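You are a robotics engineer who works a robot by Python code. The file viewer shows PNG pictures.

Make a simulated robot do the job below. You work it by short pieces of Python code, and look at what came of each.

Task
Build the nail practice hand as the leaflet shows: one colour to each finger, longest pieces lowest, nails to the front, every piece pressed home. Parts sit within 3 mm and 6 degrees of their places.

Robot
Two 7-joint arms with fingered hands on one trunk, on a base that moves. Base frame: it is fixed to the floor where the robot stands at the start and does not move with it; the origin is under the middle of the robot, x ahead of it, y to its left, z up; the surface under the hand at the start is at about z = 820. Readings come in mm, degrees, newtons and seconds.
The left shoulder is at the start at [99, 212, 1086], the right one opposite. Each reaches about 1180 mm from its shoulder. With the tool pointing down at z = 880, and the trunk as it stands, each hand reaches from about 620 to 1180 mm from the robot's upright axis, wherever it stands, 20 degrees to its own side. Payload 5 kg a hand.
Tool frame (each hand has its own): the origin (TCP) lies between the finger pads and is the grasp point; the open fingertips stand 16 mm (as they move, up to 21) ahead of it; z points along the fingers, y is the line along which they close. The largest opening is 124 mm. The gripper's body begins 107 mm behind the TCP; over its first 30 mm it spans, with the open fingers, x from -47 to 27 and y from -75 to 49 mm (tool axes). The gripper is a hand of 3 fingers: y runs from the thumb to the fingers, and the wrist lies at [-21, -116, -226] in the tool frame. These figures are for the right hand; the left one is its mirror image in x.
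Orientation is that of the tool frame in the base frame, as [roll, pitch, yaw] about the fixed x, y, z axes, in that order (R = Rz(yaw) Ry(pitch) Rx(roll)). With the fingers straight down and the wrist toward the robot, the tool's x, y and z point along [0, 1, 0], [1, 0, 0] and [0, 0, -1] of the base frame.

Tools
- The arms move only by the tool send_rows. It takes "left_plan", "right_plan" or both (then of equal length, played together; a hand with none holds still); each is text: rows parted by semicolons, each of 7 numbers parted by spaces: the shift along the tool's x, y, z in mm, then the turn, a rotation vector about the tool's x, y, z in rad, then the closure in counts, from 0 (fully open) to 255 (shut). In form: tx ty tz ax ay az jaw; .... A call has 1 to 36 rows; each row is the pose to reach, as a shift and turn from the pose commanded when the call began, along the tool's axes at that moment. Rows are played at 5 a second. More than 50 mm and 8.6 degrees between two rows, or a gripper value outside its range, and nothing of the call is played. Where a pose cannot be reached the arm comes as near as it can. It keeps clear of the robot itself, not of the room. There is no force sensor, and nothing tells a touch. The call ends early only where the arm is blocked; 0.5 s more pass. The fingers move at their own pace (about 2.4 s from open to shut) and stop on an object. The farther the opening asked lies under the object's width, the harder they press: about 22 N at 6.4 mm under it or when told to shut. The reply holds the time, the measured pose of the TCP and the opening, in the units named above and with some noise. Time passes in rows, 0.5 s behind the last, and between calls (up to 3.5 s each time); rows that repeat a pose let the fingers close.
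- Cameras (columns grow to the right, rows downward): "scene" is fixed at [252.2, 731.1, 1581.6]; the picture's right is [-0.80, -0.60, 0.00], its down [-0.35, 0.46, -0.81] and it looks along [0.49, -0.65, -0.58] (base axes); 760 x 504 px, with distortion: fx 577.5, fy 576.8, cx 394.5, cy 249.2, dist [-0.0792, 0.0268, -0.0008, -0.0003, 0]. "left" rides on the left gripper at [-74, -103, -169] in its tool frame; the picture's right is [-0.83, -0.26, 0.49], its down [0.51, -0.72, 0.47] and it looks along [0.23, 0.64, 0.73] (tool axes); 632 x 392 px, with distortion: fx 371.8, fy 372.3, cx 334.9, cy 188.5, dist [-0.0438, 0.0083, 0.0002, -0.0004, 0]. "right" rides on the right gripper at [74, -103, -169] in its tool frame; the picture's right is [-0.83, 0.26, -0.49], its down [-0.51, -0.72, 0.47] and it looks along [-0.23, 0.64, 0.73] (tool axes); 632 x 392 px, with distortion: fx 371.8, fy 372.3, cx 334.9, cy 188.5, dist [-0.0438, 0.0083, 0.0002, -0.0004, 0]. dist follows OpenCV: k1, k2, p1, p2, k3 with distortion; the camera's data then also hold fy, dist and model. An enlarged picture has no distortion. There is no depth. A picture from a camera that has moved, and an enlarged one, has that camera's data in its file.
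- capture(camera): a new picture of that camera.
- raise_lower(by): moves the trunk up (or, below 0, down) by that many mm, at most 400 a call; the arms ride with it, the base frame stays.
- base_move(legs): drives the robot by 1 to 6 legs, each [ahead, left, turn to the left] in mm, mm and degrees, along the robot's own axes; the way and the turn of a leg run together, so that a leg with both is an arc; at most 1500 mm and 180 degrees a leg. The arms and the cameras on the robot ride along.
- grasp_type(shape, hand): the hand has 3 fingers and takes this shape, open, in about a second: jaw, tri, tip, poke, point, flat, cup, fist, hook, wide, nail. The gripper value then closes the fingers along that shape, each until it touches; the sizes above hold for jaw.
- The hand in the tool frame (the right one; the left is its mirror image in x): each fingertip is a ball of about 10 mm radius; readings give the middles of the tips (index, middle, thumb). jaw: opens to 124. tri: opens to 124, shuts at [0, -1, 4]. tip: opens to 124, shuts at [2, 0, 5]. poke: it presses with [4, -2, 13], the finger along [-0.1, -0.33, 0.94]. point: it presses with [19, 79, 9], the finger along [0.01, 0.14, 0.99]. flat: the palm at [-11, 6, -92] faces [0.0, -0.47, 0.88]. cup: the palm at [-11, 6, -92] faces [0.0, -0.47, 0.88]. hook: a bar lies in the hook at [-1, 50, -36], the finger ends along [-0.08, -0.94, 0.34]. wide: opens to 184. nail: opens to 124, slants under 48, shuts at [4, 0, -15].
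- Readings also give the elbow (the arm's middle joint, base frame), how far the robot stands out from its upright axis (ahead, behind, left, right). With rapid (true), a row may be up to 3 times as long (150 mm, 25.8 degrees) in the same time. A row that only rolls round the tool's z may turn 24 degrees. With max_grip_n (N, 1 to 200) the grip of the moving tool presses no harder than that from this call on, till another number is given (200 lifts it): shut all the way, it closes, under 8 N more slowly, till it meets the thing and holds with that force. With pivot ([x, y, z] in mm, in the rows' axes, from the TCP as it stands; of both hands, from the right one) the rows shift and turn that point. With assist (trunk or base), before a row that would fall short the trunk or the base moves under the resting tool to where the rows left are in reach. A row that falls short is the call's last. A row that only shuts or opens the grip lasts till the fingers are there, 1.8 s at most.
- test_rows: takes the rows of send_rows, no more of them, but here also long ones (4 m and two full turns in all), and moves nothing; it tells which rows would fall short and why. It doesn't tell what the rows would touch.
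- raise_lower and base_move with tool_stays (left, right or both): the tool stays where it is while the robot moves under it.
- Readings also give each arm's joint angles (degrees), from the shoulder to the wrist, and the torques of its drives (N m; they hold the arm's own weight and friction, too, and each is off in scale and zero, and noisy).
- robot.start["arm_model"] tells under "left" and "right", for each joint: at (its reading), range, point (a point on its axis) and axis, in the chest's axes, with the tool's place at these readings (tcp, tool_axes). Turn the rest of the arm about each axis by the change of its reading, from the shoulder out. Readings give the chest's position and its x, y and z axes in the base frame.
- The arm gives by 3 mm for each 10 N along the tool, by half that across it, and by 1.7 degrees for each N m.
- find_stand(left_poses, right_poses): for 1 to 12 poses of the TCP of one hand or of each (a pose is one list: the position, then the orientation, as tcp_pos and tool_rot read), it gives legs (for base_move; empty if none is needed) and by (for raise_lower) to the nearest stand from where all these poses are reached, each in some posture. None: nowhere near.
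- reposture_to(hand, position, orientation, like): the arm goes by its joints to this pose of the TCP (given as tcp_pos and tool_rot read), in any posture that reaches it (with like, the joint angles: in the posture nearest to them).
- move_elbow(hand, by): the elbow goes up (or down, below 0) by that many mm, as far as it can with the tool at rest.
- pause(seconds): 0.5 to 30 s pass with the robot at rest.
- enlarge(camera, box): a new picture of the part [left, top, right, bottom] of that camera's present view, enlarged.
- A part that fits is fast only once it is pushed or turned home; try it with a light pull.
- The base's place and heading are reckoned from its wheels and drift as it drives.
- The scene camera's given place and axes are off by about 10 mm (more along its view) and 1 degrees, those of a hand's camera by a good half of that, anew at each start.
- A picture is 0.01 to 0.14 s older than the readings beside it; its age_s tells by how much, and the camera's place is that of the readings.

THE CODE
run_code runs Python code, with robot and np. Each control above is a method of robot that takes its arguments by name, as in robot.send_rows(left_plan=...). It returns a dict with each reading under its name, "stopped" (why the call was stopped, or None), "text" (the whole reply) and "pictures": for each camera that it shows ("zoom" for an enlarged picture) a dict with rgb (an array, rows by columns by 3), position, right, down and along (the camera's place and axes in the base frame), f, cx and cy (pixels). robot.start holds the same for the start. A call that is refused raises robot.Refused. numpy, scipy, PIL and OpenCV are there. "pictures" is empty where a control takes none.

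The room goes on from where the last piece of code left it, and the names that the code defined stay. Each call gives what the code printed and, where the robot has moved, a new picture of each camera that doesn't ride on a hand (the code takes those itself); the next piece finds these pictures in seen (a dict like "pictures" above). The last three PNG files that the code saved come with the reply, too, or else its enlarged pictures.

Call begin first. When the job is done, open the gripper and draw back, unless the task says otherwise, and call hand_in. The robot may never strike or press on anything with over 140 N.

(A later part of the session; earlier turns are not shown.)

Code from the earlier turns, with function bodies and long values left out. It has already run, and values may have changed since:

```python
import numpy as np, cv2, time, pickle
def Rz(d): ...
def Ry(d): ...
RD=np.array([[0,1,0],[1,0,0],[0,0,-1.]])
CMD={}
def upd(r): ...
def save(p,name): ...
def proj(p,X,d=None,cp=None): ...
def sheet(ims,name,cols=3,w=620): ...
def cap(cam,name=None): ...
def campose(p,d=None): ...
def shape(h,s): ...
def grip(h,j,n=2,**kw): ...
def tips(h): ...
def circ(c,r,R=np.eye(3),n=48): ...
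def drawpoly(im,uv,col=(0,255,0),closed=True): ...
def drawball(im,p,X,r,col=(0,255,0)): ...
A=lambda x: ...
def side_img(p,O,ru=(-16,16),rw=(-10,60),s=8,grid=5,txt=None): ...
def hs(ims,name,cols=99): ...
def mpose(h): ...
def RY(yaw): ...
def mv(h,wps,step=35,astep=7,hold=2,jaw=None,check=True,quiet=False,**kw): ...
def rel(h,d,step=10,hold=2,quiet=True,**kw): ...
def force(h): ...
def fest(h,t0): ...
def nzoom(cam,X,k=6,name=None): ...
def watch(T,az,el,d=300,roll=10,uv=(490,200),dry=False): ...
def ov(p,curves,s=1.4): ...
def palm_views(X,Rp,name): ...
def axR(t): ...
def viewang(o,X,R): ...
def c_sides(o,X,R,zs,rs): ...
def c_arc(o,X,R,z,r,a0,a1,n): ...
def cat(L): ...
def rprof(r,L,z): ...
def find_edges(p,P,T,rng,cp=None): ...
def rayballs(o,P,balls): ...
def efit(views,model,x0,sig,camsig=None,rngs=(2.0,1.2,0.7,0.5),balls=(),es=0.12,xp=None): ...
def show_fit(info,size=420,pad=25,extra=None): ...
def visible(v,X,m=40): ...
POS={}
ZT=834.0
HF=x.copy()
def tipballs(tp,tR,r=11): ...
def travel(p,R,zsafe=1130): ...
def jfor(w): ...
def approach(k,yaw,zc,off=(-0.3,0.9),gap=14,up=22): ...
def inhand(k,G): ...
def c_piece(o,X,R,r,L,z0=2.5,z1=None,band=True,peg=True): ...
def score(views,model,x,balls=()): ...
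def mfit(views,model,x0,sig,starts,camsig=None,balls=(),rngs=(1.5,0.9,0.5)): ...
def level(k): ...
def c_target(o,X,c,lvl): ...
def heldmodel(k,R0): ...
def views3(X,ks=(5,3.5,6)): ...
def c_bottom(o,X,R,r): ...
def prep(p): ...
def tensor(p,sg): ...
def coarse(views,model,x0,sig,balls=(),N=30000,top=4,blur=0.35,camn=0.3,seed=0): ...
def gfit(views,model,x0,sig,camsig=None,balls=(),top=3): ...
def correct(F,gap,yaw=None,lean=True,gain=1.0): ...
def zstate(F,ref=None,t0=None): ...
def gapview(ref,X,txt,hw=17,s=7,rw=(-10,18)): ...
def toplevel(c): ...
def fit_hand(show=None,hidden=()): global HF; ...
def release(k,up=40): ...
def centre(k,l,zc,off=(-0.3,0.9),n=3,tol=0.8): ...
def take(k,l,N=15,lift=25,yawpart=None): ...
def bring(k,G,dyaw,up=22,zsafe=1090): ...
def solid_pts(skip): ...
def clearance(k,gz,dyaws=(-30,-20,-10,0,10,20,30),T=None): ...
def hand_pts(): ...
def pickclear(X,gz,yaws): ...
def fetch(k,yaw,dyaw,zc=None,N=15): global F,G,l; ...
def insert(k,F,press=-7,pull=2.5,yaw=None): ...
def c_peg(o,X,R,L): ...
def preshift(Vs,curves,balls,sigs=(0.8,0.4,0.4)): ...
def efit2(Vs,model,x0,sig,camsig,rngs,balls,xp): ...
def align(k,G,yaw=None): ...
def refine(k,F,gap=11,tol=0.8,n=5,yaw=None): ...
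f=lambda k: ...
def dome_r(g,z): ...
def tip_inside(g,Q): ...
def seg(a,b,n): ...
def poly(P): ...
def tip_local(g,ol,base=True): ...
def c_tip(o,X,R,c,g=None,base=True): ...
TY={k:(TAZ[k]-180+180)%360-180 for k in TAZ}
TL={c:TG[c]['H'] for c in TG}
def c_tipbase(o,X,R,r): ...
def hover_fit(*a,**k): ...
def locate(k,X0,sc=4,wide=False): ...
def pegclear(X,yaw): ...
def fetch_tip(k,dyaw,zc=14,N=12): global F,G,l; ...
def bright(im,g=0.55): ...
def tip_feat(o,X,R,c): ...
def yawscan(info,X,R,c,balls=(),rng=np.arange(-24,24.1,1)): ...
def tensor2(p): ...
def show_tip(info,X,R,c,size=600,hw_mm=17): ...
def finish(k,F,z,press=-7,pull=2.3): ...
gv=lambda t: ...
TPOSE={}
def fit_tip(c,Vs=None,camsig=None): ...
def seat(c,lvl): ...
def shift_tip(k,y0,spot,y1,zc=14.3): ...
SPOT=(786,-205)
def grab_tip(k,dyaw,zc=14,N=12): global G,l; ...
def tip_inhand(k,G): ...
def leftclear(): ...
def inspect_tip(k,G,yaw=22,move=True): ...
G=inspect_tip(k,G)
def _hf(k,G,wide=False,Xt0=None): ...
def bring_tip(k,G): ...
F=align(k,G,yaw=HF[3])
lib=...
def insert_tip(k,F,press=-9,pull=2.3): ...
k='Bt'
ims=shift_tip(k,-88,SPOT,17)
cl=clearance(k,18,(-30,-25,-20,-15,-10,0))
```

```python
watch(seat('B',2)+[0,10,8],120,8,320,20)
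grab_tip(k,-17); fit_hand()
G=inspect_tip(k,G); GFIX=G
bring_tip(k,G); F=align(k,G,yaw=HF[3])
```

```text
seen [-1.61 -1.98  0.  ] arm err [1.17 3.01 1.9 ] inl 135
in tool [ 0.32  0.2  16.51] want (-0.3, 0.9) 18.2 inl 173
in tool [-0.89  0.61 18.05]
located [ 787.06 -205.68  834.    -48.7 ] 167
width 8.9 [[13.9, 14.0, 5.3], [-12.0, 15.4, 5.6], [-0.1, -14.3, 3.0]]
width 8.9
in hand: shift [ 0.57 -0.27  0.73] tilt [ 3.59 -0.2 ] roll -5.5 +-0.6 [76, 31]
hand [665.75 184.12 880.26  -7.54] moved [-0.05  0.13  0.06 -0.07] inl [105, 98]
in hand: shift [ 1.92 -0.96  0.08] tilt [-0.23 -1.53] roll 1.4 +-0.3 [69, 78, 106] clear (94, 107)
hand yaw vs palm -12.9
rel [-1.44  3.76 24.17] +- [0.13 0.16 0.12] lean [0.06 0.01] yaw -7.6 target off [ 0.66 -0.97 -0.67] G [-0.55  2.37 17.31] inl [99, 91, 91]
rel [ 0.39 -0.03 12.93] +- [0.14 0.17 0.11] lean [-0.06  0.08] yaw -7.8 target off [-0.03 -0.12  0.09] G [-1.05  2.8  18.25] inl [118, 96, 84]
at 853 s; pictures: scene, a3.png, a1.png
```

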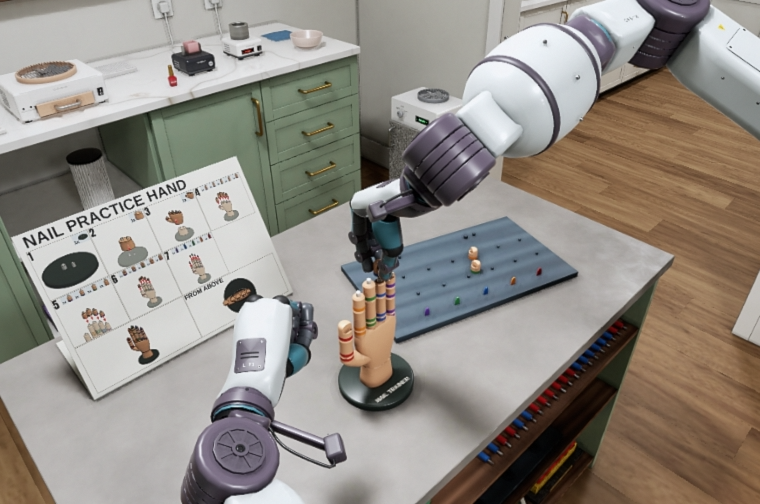

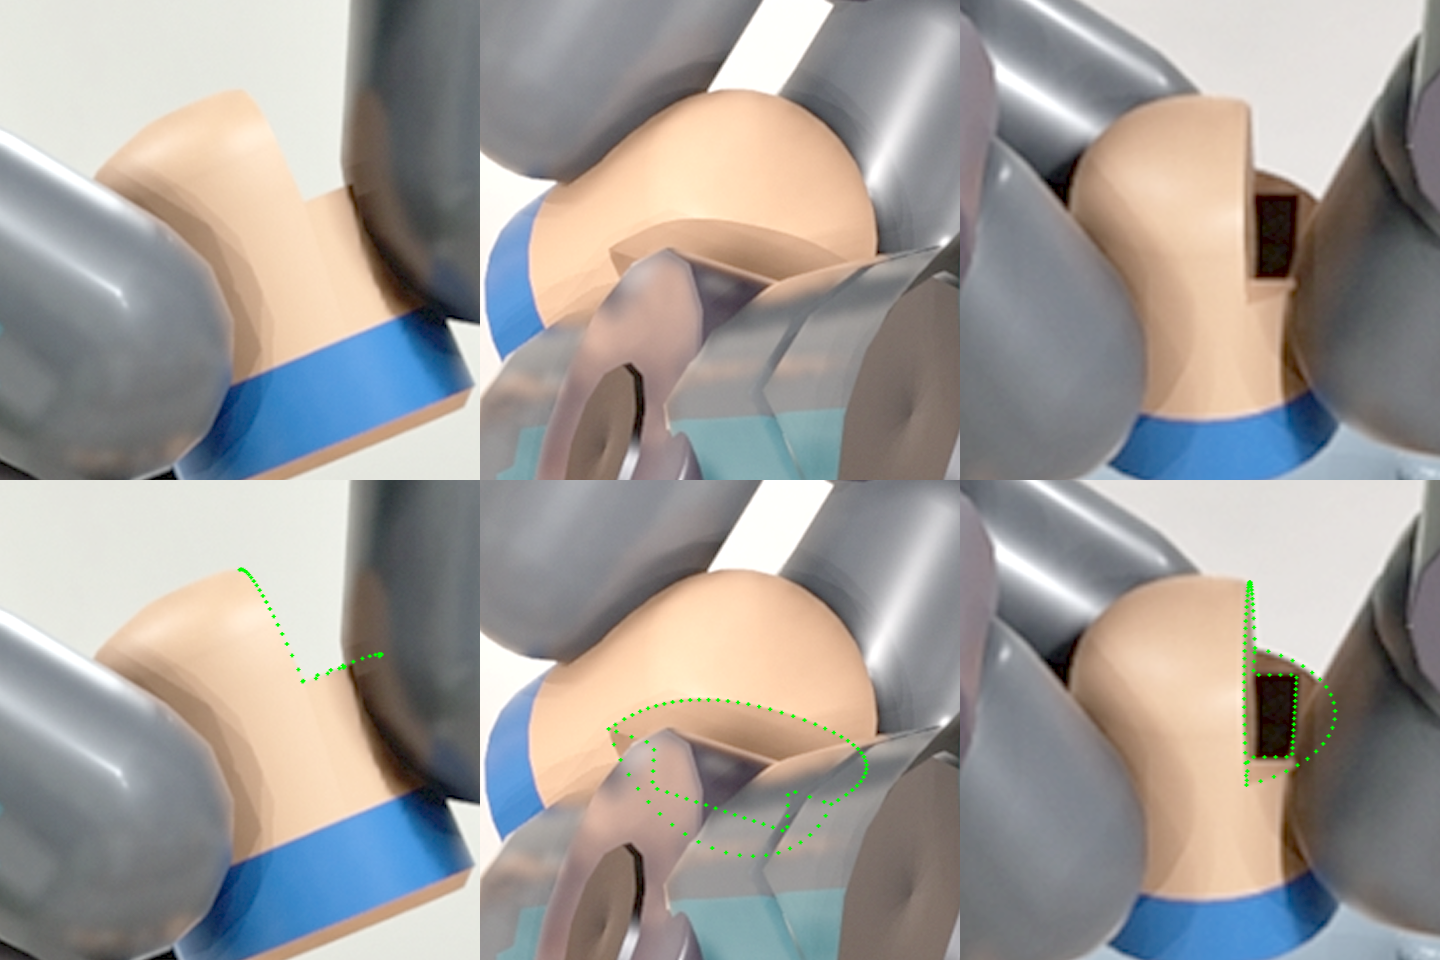

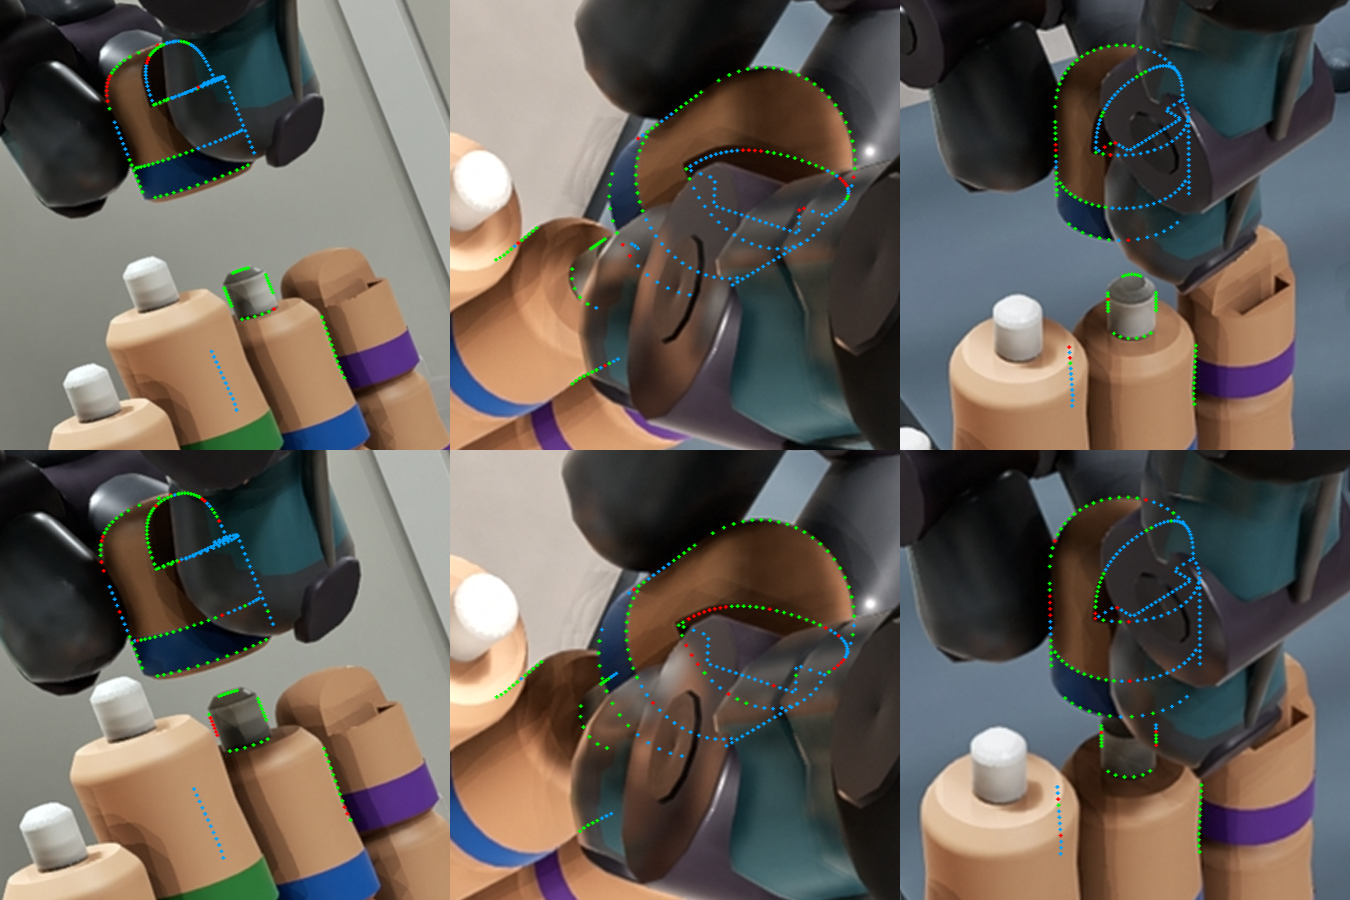

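```python
ok=insert_tip(k,F)
```

```text
cmd [-0.33 -2.21  7.68] meas [-0.71 -2.12  7.26] F [-0. -0. -0.]
cmd [-0.33 -2.21  4.68] meas [-1.19 -0.75  5.87] F [-0.7  0.8  2.1]
cmd [-0.33 -2.21  1.68] meas [-1.15 -1.49  3.46] F [2.4 0.8 2.1]
cmd [-0.33 -2.21 -1.32] meas [-1.4  -1.34  2.9 ] F [1.7 1.2 6. ]
cmd [-0.33 -2.21 -4.32] meas [-1.3  -1.39  0.82] F [3.  0.3 7.2]
cmd [-0.33 -2.21 -7.32] meas [-1.09 -0.68 -1.49] F [3.1 0.3 8.5]
cmd [ -0.33  -2.21 -10.32] meas [-1.45  0.06 -1.24] F [ 5.5  1.  12. ]
cmd [-0.33 -2.21 -1.32] meas [-0.24 -1.66 -0.45] F [0.1 0.1 2. ]
cmd [-0.33 -2.21  0.98] meas [-0.39 -1.07  0.33] F [-1.8  0.8 -2. ]
cmd [-0.33 -2.21 -2.32] meas [-0.23 -1.3  -0.61] F [0.5 0.8 1.9]
at 866 s; pictures: scene, a2.png
```

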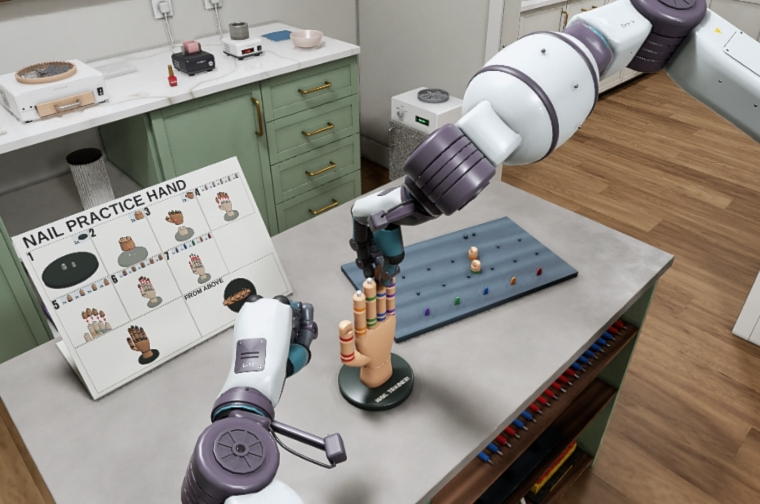

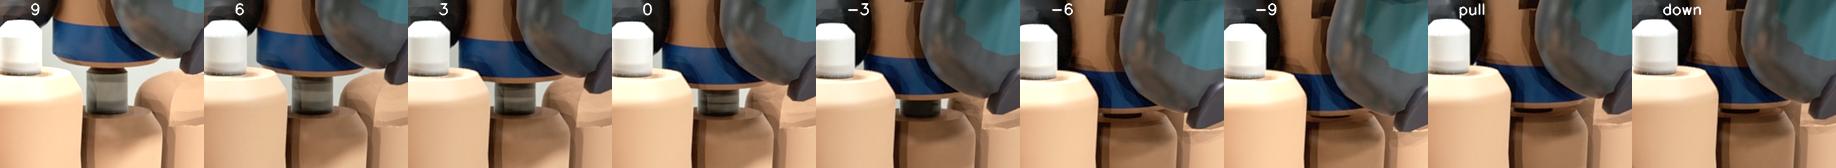

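```python
release(k); GFIX=None
travel([700,-100,1000],RY(0))
def joints(cs,lvl,az=150,el=0,d=290,name='a1.png',mv_=True):
    X=np.mean([seat(c,lvl) for c in cs],0)
    if mv_: watch(X,az,el,d,20)
    print('clear',leftclear(),campose(cap('left'))[0]-X)
    ims=[bright(side_img(nzoom('left',seat(c,lvl),6),seat(c,lvl),(-14,14),(-9,12),16,0,c+str(lvl)),0.75) for c in cs]
    return ims
fit_hand()
X=(seat('V',2)+seat('B',2))/2; watch(X,140,1,320,20,dry=True)
ims=joints('VB',2,140,1,320)+joints('BG',1,mv_=False)
hs(ims,'a1.png')
sheet(fit_tip('B'),'a2.png',2,450)
```

```text
hand [665.62 184.09 880.23  -6.48] moved [-0.13 -0.03  0.03  1.06] inl [81, 80]
[ 625.86  315.34 1021.45] [119.98  10.89  55.47] [ 26.  64.   1. 119. 138.  -8. -62.] 0 25 [181, 200, 165, 186, 177, 183, 186, 156, 150, 111, 97, 84, 70, 144, 209]
clear (74, 308) [-248.74  203.4     5.  ]
clear (74, 308) [-251.28  181.07   17.55]
B tip off [ 1.17 -1.4   0.79] turn vs palm -1.4 tilt [ 0.27 -0.6 ] inl [145, 165]
at 875 s; pictures: scene, a1.png, a2.png
```

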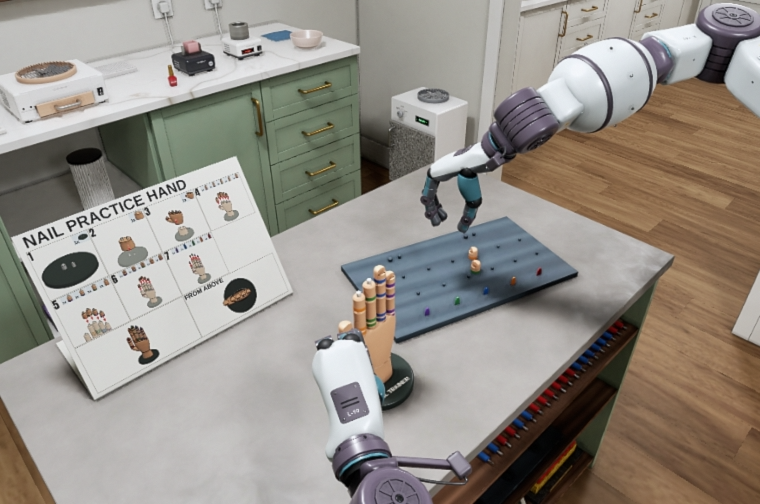

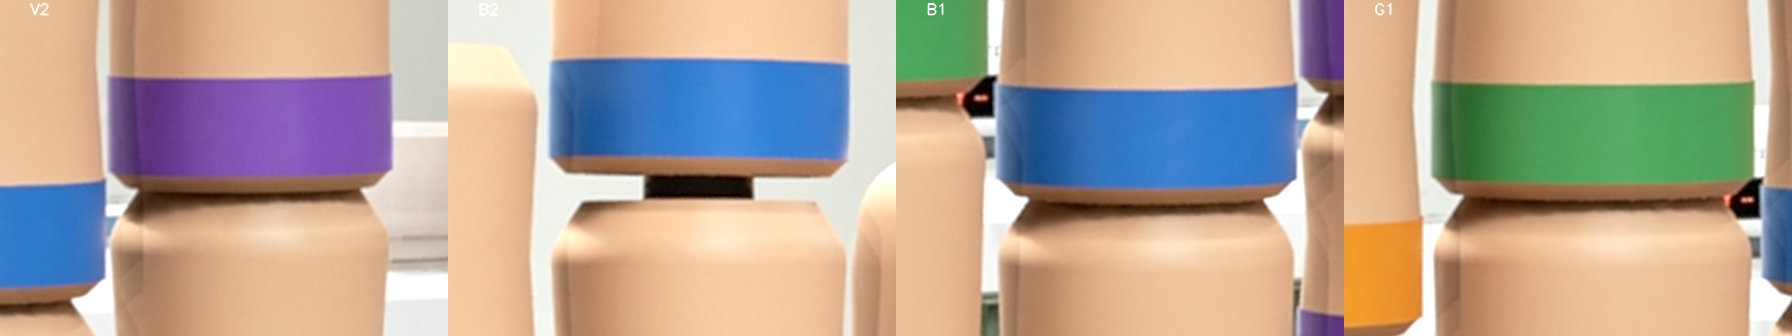

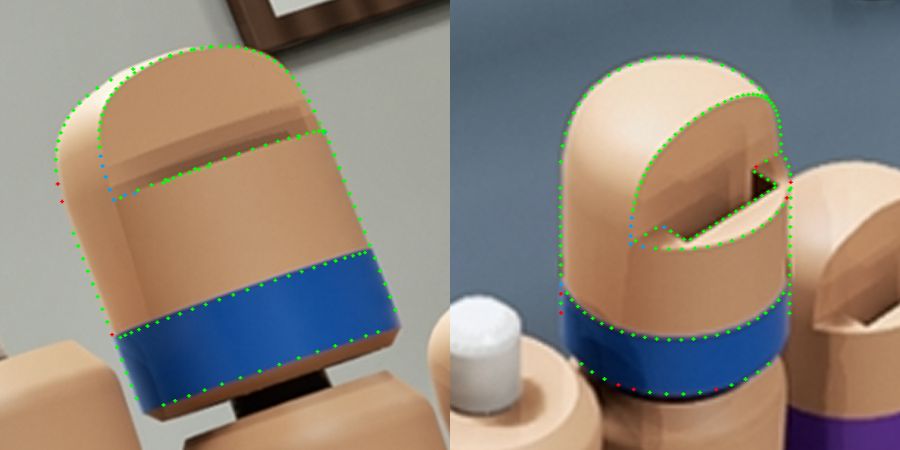

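```python
watch(seat('B',2)+[0,10,12],128,1,320,20)
shape('right','poke'); print(tips('right')); grip('right',255,3,max_grip_n=200); print(tips('right')); grip('right',0,3); print(tips('right'))
X=HF[:3]+Rz(HF[3])@TPOSE['B'][0]+[0,0,TL['B']]
R=RY(HF[3]); travel(X+[0,0,25]-R@[4,-2,13],R,1150)
tp,tR=mpose('right'); p=nzoom('left',tp+[0,0,5],2.5); im=p['rgb'].copy()
for t in tips('right'): drawball(im,p,tp+tR@t,10)
drawpoly(im,proj(p,circ(tp+tR@[4,-2,13],1)),(255,0,0)); save(im,'a1.png'); nzoom('right',tp,2.5,'a2.png')
```

```text
left low [204, 223, 188, 209, 200, 205, 209, 179, 172, 123, 98, 73, 48, 130, 201]
[[  4.3   5.4   5.2]
 [-13.4  -3.7 -54. ]
 [ 17.    0.2 -42.9]]
[[  4.8   2.3   4.1]
 [-12.9  -4.3 -56.9]
 [  8.8  -4.  -50. ]]
[[  4.8   2.3   4.1]
 [-12.9  -4.3 -56.9]
 [  8.8  -4.  -50. ]]
at 889 s; pictures: scene, a1.png, a2.png
```

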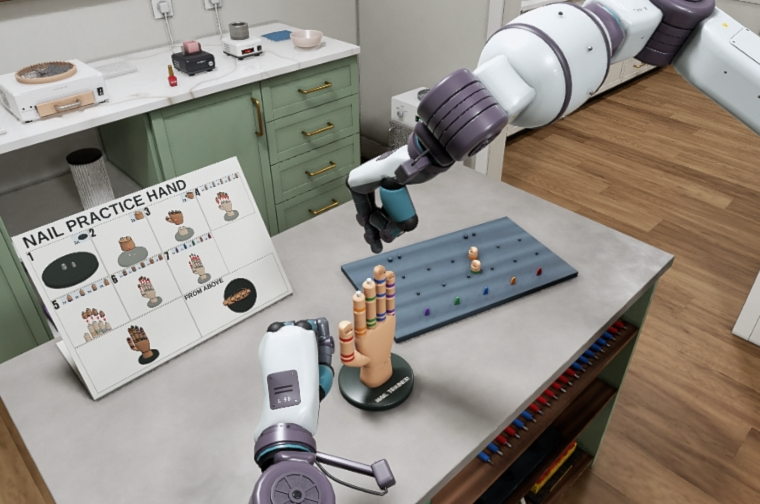

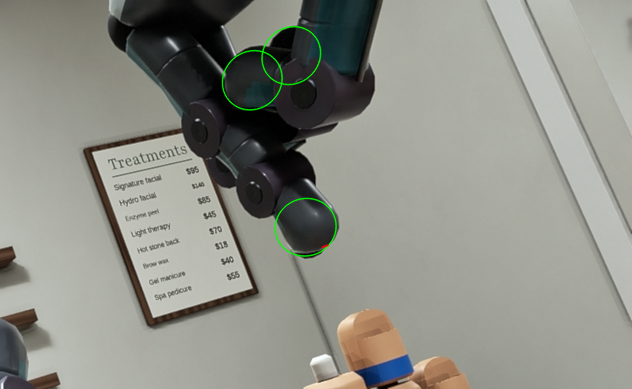

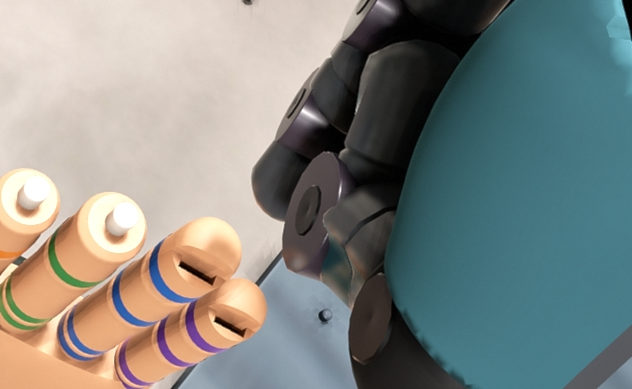

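```python
PB=A([4.6,3.0,14.3])
def pokeat(X,ref_X,steps,name='a1.png',lead=6):
    R=CMD['right'][1]
    mv('right',[(X+[0,0,lead+8]-R@PB,R)],step=8,quiet=True,hold=3,check=False)
    e=mpose('right')[0]-CMD['right'][0]
    mv('right',[(X+[-0.6*e[0],-0.6*e[1],lead-4]-R@PB,R)],step=2.5,quiet=True,hold=3,check=False)
    t0=force('right')[1]; ref=nzoom('left',ref_X+[0,0,14],5); gv=lambda t:bright(gapview(ref,ref_X,t,hw=15,s=7,rw=(-7,42)),0.75); ims=[gv('2')]; z=lead-4
    for dz in steps:
        rel('right',[0,0,dz],step=1.2,hold=3); z+=dz; tp,tR=mpose('right'); print('cmd %.1f'%z,'meas',tp+tR@PB-X,'F',fest('right',t0).round(1)); ims.append(gv('%g'%z))
    rel('right',[0,0,-z+3],step=2,hold=1); rel('right',[0,0,20],step=8); ims.append(gv('free'))
    hs(ims,name)
pokeat(X+Rz(HF[3])@[0.3,0,0],seat('B',2),[-3,-3,-3,-3,-2])
```

```text
cmd -1.0 meas [-0.4  -0.55  0.9 ] F [1.8 0.4 2.7]
cmd -4.0 meas [-0.76  1.17 -0.76] F [3.9 0.5 4.7]
cmd -7.0 meas [-0.13  1.61 -2.04] F [4.8 0.6 8.1]
cmd -10.0 meas [-0.19  1.88 -2.27] F [ 8.6  1.  11.4]
cmd -12.0 meas [-0.6   1.42 -3.36] F [ 9.2  1.4 13.8]
at 902 s; pictures: scene, a1.png
```

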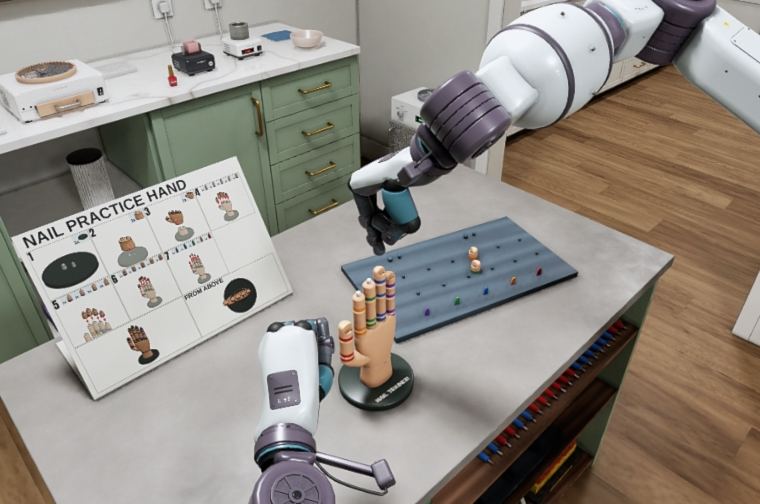

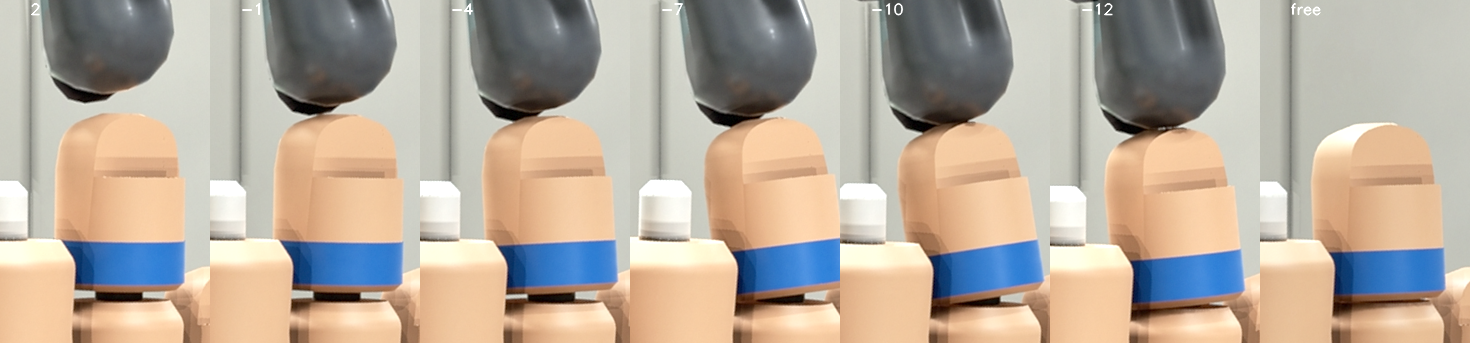

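```python
rel('right',[0,0,50],step=20,hold=0); travel([700,-120,1000],RY(-10)); shape('right','tri')
fit_hand()
hs(joints('VB',2,mv_=False)+joints('B',1,mv_=False)+joints('B',0,mv_=False),'a1.png')
sheet(fit_tip('B')+fit_tip('V'),'a2.png',4,450)
```

```text
hand [665.77 184.13 880.23  -6.87] moved [ 0.15  0.04  0.03 -0.39] inl [77, 80]
clear (92, 339) [-198.16  272.52   28.15]
clear (92, 339) [-199.48  261.59   44.15]
clear (92, 339) [-199.48  261.59   84.65]
B tip off [ 0.96 -1.98 -0.83] turn vs palm -0.8 tilt [-0.31  2.19] inl [154, 166]
V tip off [ 0.49 -1.08  0.21] turn vs palm -0.9 tilt [0.02 0.08] inl [111, 152]
at 907 s; pictures: scene, a1.png, a2.png
```

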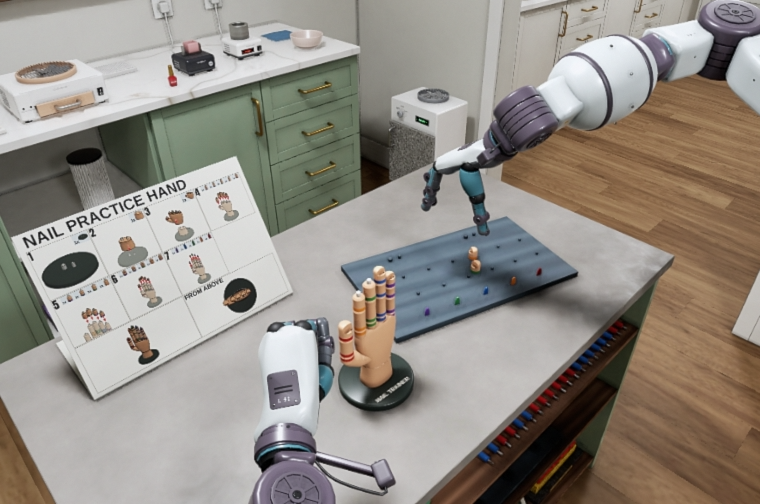

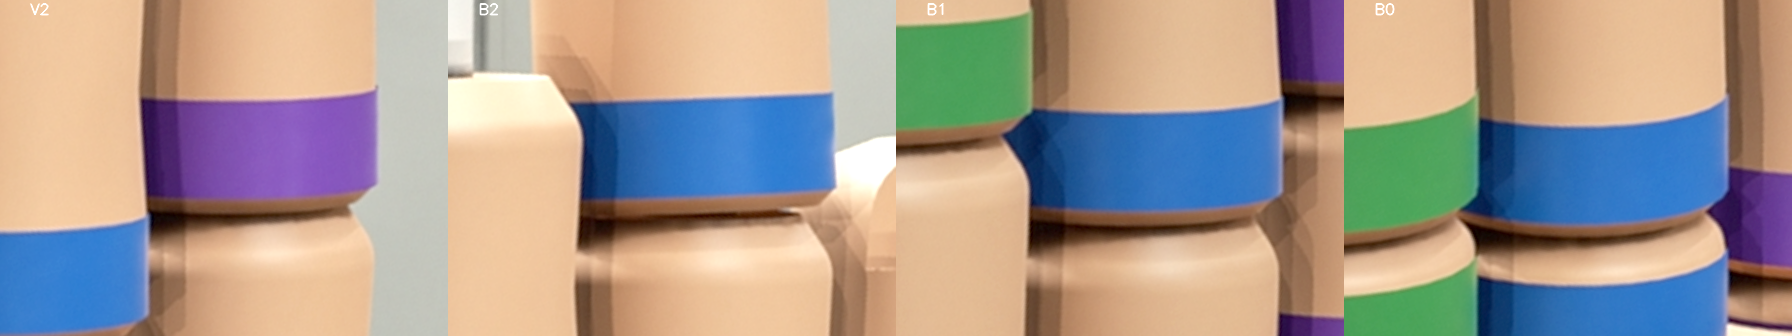

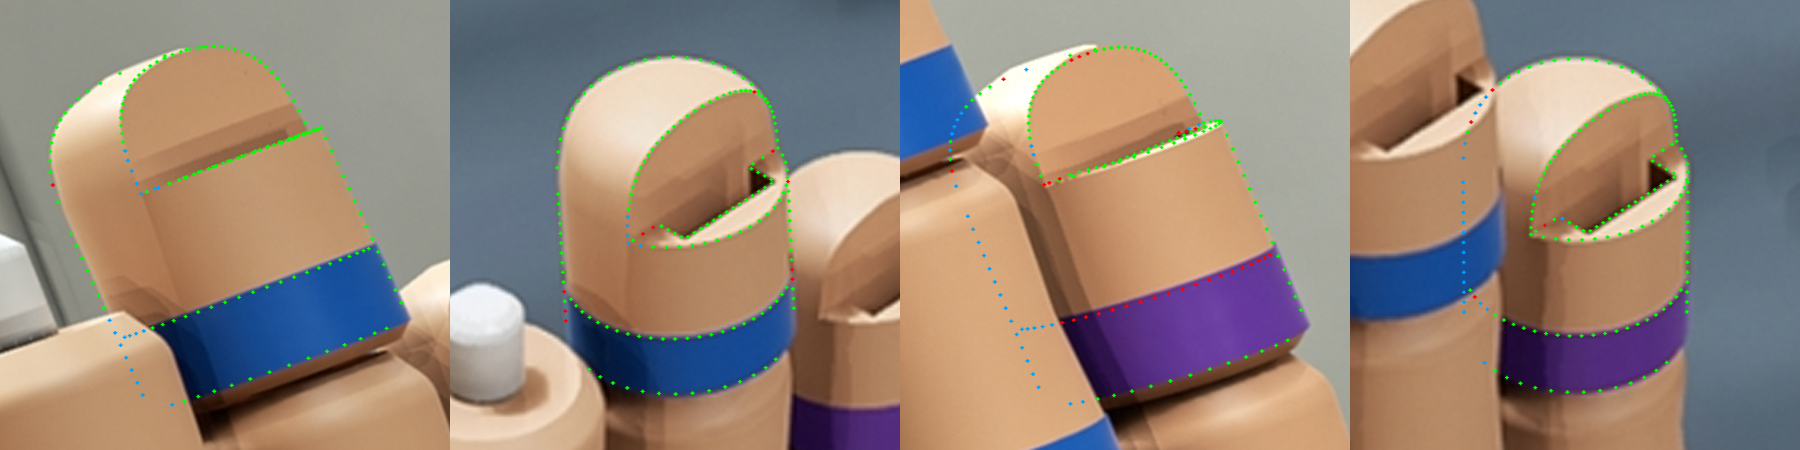

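```python
r=upd(robot.move_elbow(hand='left',by=80)); print(r['left_elbow'])
shape('right','poke'); grip('right',255,3,max_grip_n=200); T0=tips('right')[0]; print(T0)
R=Rz(HF[3])@Ry(-28)@RD; PB=A([4.8,2.6,4.2])+R.T@[0,0,-9.3]
X=HF[:3]+Rz(HF[3])@(TPOSE['B'][0]+[-0.3,0,0])+[0,0,TL['B']]
travel(X+[0,0,25]-R@PB,R,1150)
pokeat(X,seat('B',2),[-2,-3,-3,-3,-3])
```

```text
[74.8, 654.3, 1020.9]
[5.4 1.8 4.6]
cmd 0.0 meas [0.16 0.88 1.79] F [ 0.  -0.4  0.9]
cmd -3.0 meas [ 1.    1.36 -1.48] F [ 0.6 -0.3  3.2]
cmd -6.0 meas [ 0.16  0.55 -2.41] F [4.8 1.2 8.1]
cmd -9.0 meas [-1.43  2.68 -1.27] F [ 7.   1.6 12.9]
cmd -12.0 meas [-1.39  2.19 -0.87] F [10.4  3.  18.3]
at 929 s; pictures: scene, a1.png
```

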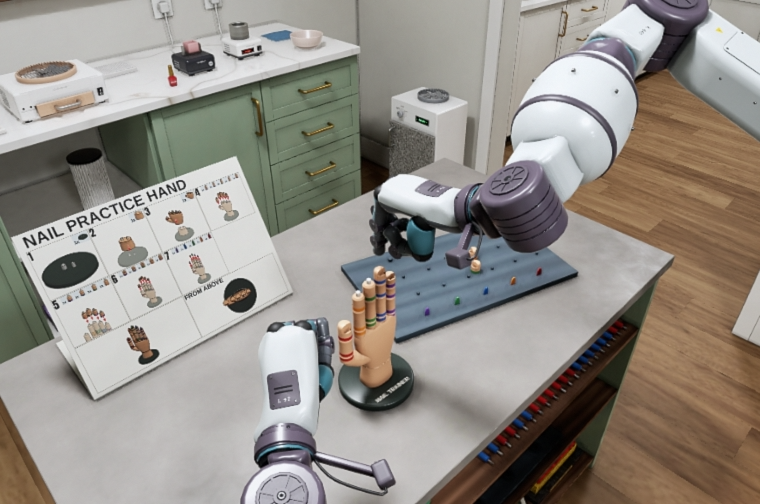

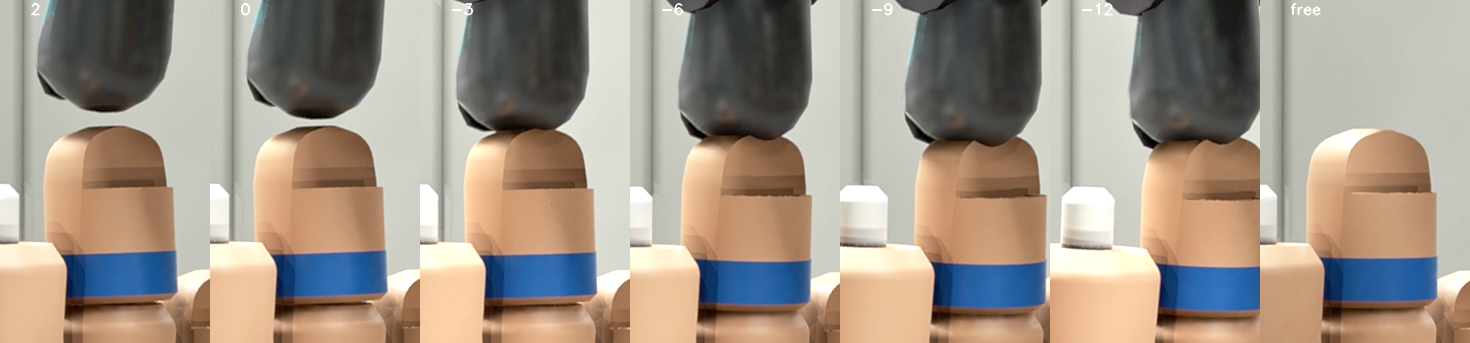

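```python
rel('right',[0,0,50],step=20,hold=0); travel([700,-120,1000],RY(-10)); shape('right','tri')
fit_hand(); i1=fit_tip('B'); hs(joints('VB',2,mv_=False),'a2.png')
pc={y:pegclear(POS['Gt'],y) for y in range(-90,21,10)}; print(pc)
print({y:pegclear(POS['Ot'],y) for y in range(-100,21,10)})
sheet(i1,'a1.png',2,450)
```

```text
hand [665.9  184.1  880.23  -8.01] moved [ 0.14 -0.03  0.03 -1.14] inl [78, 79]
B tip off [ 0.85 -1.7  -0.97] turn vs palm -0.8 tilt [ 0.03 -0.04] inl [156, 168]
clear (91, 339) [-197.81  272.07   28.42]
{-90: np.float64(1.7), -80: np.float64(6.3), -70: np.float64(11.0), -60: np.float64(15.6), -50: np.float64(18.8), -40: np.float64(21.6), -30: np.float64(24.4), -20: np.float64(24.3), -10: np.float64(21.3), 0: np.float64(18.4), 10: np.float64(15.5), 20: np.float64(13.0)}
{-100: np.float64(10.3), -90: np.float64(11.9), -80: np.float64(9.3), -70: np.float64(6.7), -60: np.float64(4.2), -50: np.float64(2.2), -40: np.float64(2.8), -30: np.float64(5.1), -20: np.float64(7.7), -10: np.float64(10.3), 0: np.float64(12.8), 10: np.float64(15.3), 20: np.float64(17.3)}
at 939 s; pictures: scene, a2.png, a1.png
```

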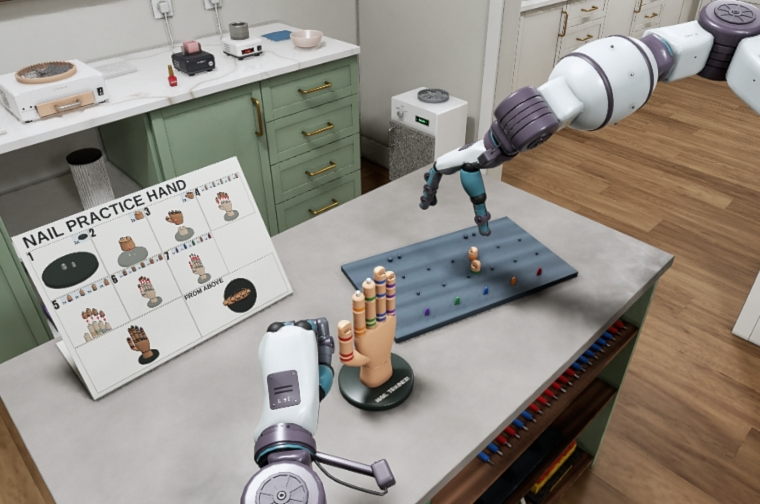

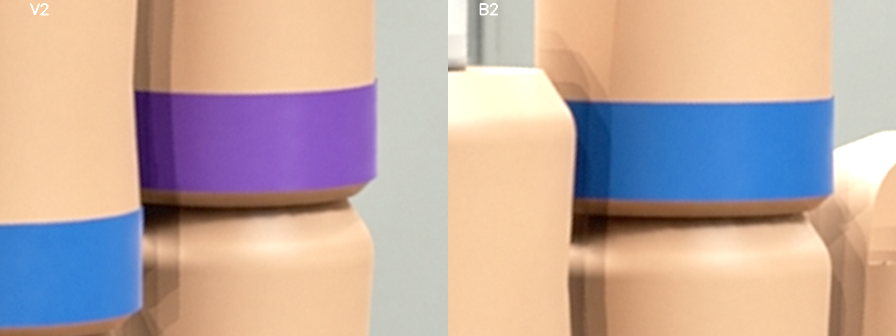

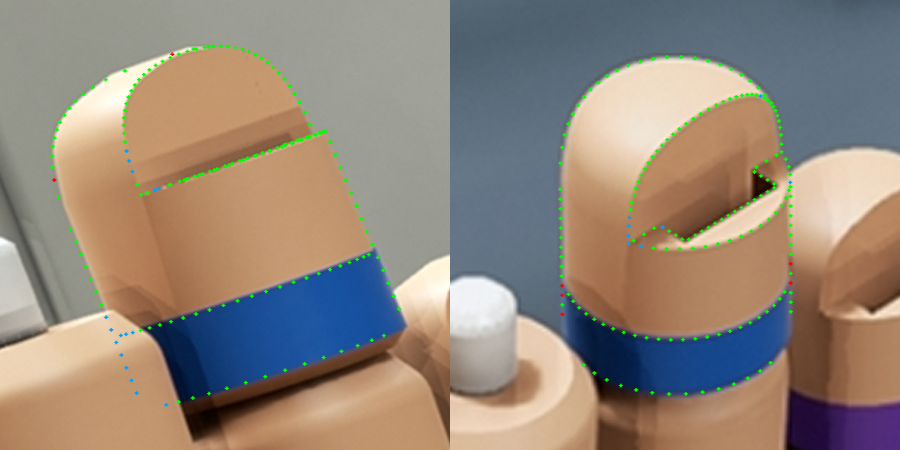

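```python
print(pickclear(A([770,0,ZT]),18,[0,10,20]),pickclear(POS['Ot'],18,[-90]))
i1=shift_tip('Ot',-90,(770,0),25)
rel('right',[0,0,70],step=25,hold=0); mv('right',[([740,-120,980],RY(10))],quiet=True)
i2=shift_tip('Gt',-55,SPOT,15)
print(TY); sheet(i1+i2,'a1.png',4,400)
k='Gt'; print(clearance(k,18,(0,10,15,20,25,30)))
```

```text
{0: (40, 42, 0), 10: (59, 44, 0), 20: (81, 43, 0)} {-90: (198, 11, 0)}
seen [-0.46 -0.22  0.  ] arm err [1.07 3.17 1.43] inl 143
in tool [-0.16  0.11 17.65] want (-0.3, 0.9) 18.5 inl 160
width 8.5 [[11.9, 13.2, 5.4], [-13.1, 13.2, 5.6], [0.1, -15.7, 4.3]]
set down at 2.8116600820347912 cmd -1.1755640354326715 width 8.6
located [770.47   2.52 834.    -9.32] 53
seen [ 0.12 -0.34  0.  ] arm err [-0.08  0.31 -0.02] inl 142
in tool [-0.69  2.07 18.6 ] want (-0.3, 0.9) 18.5 inl 175
in tool [-0.62  0.79 18.23]
width 11.8 [[11.6, 14.0, 3.4], [-12.3, 15.6, 5.3], [1.1, -15.3, 3.1]]
set down at -0.38742470266902274 cmd -1.559199078983852 width 10.0
located [ 787.14 -201.91  834.    -40.44] 160
{'Bt': np.float64(-48.6978317938025), 'Gt': np.float64(-40.438685782017096), 'Ot': np.float64(-9.317074687990305), 'Rt': np.float64(-84.52564848301272), 'Vt': np.float64(-3.3773894532992315)}
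{0: -1.8, 10: 0.8, 15: 2.1, 20: 3.5, 25: 4.4, 30: 3.2}
at 990 s; pictures: scene, a1.png
```

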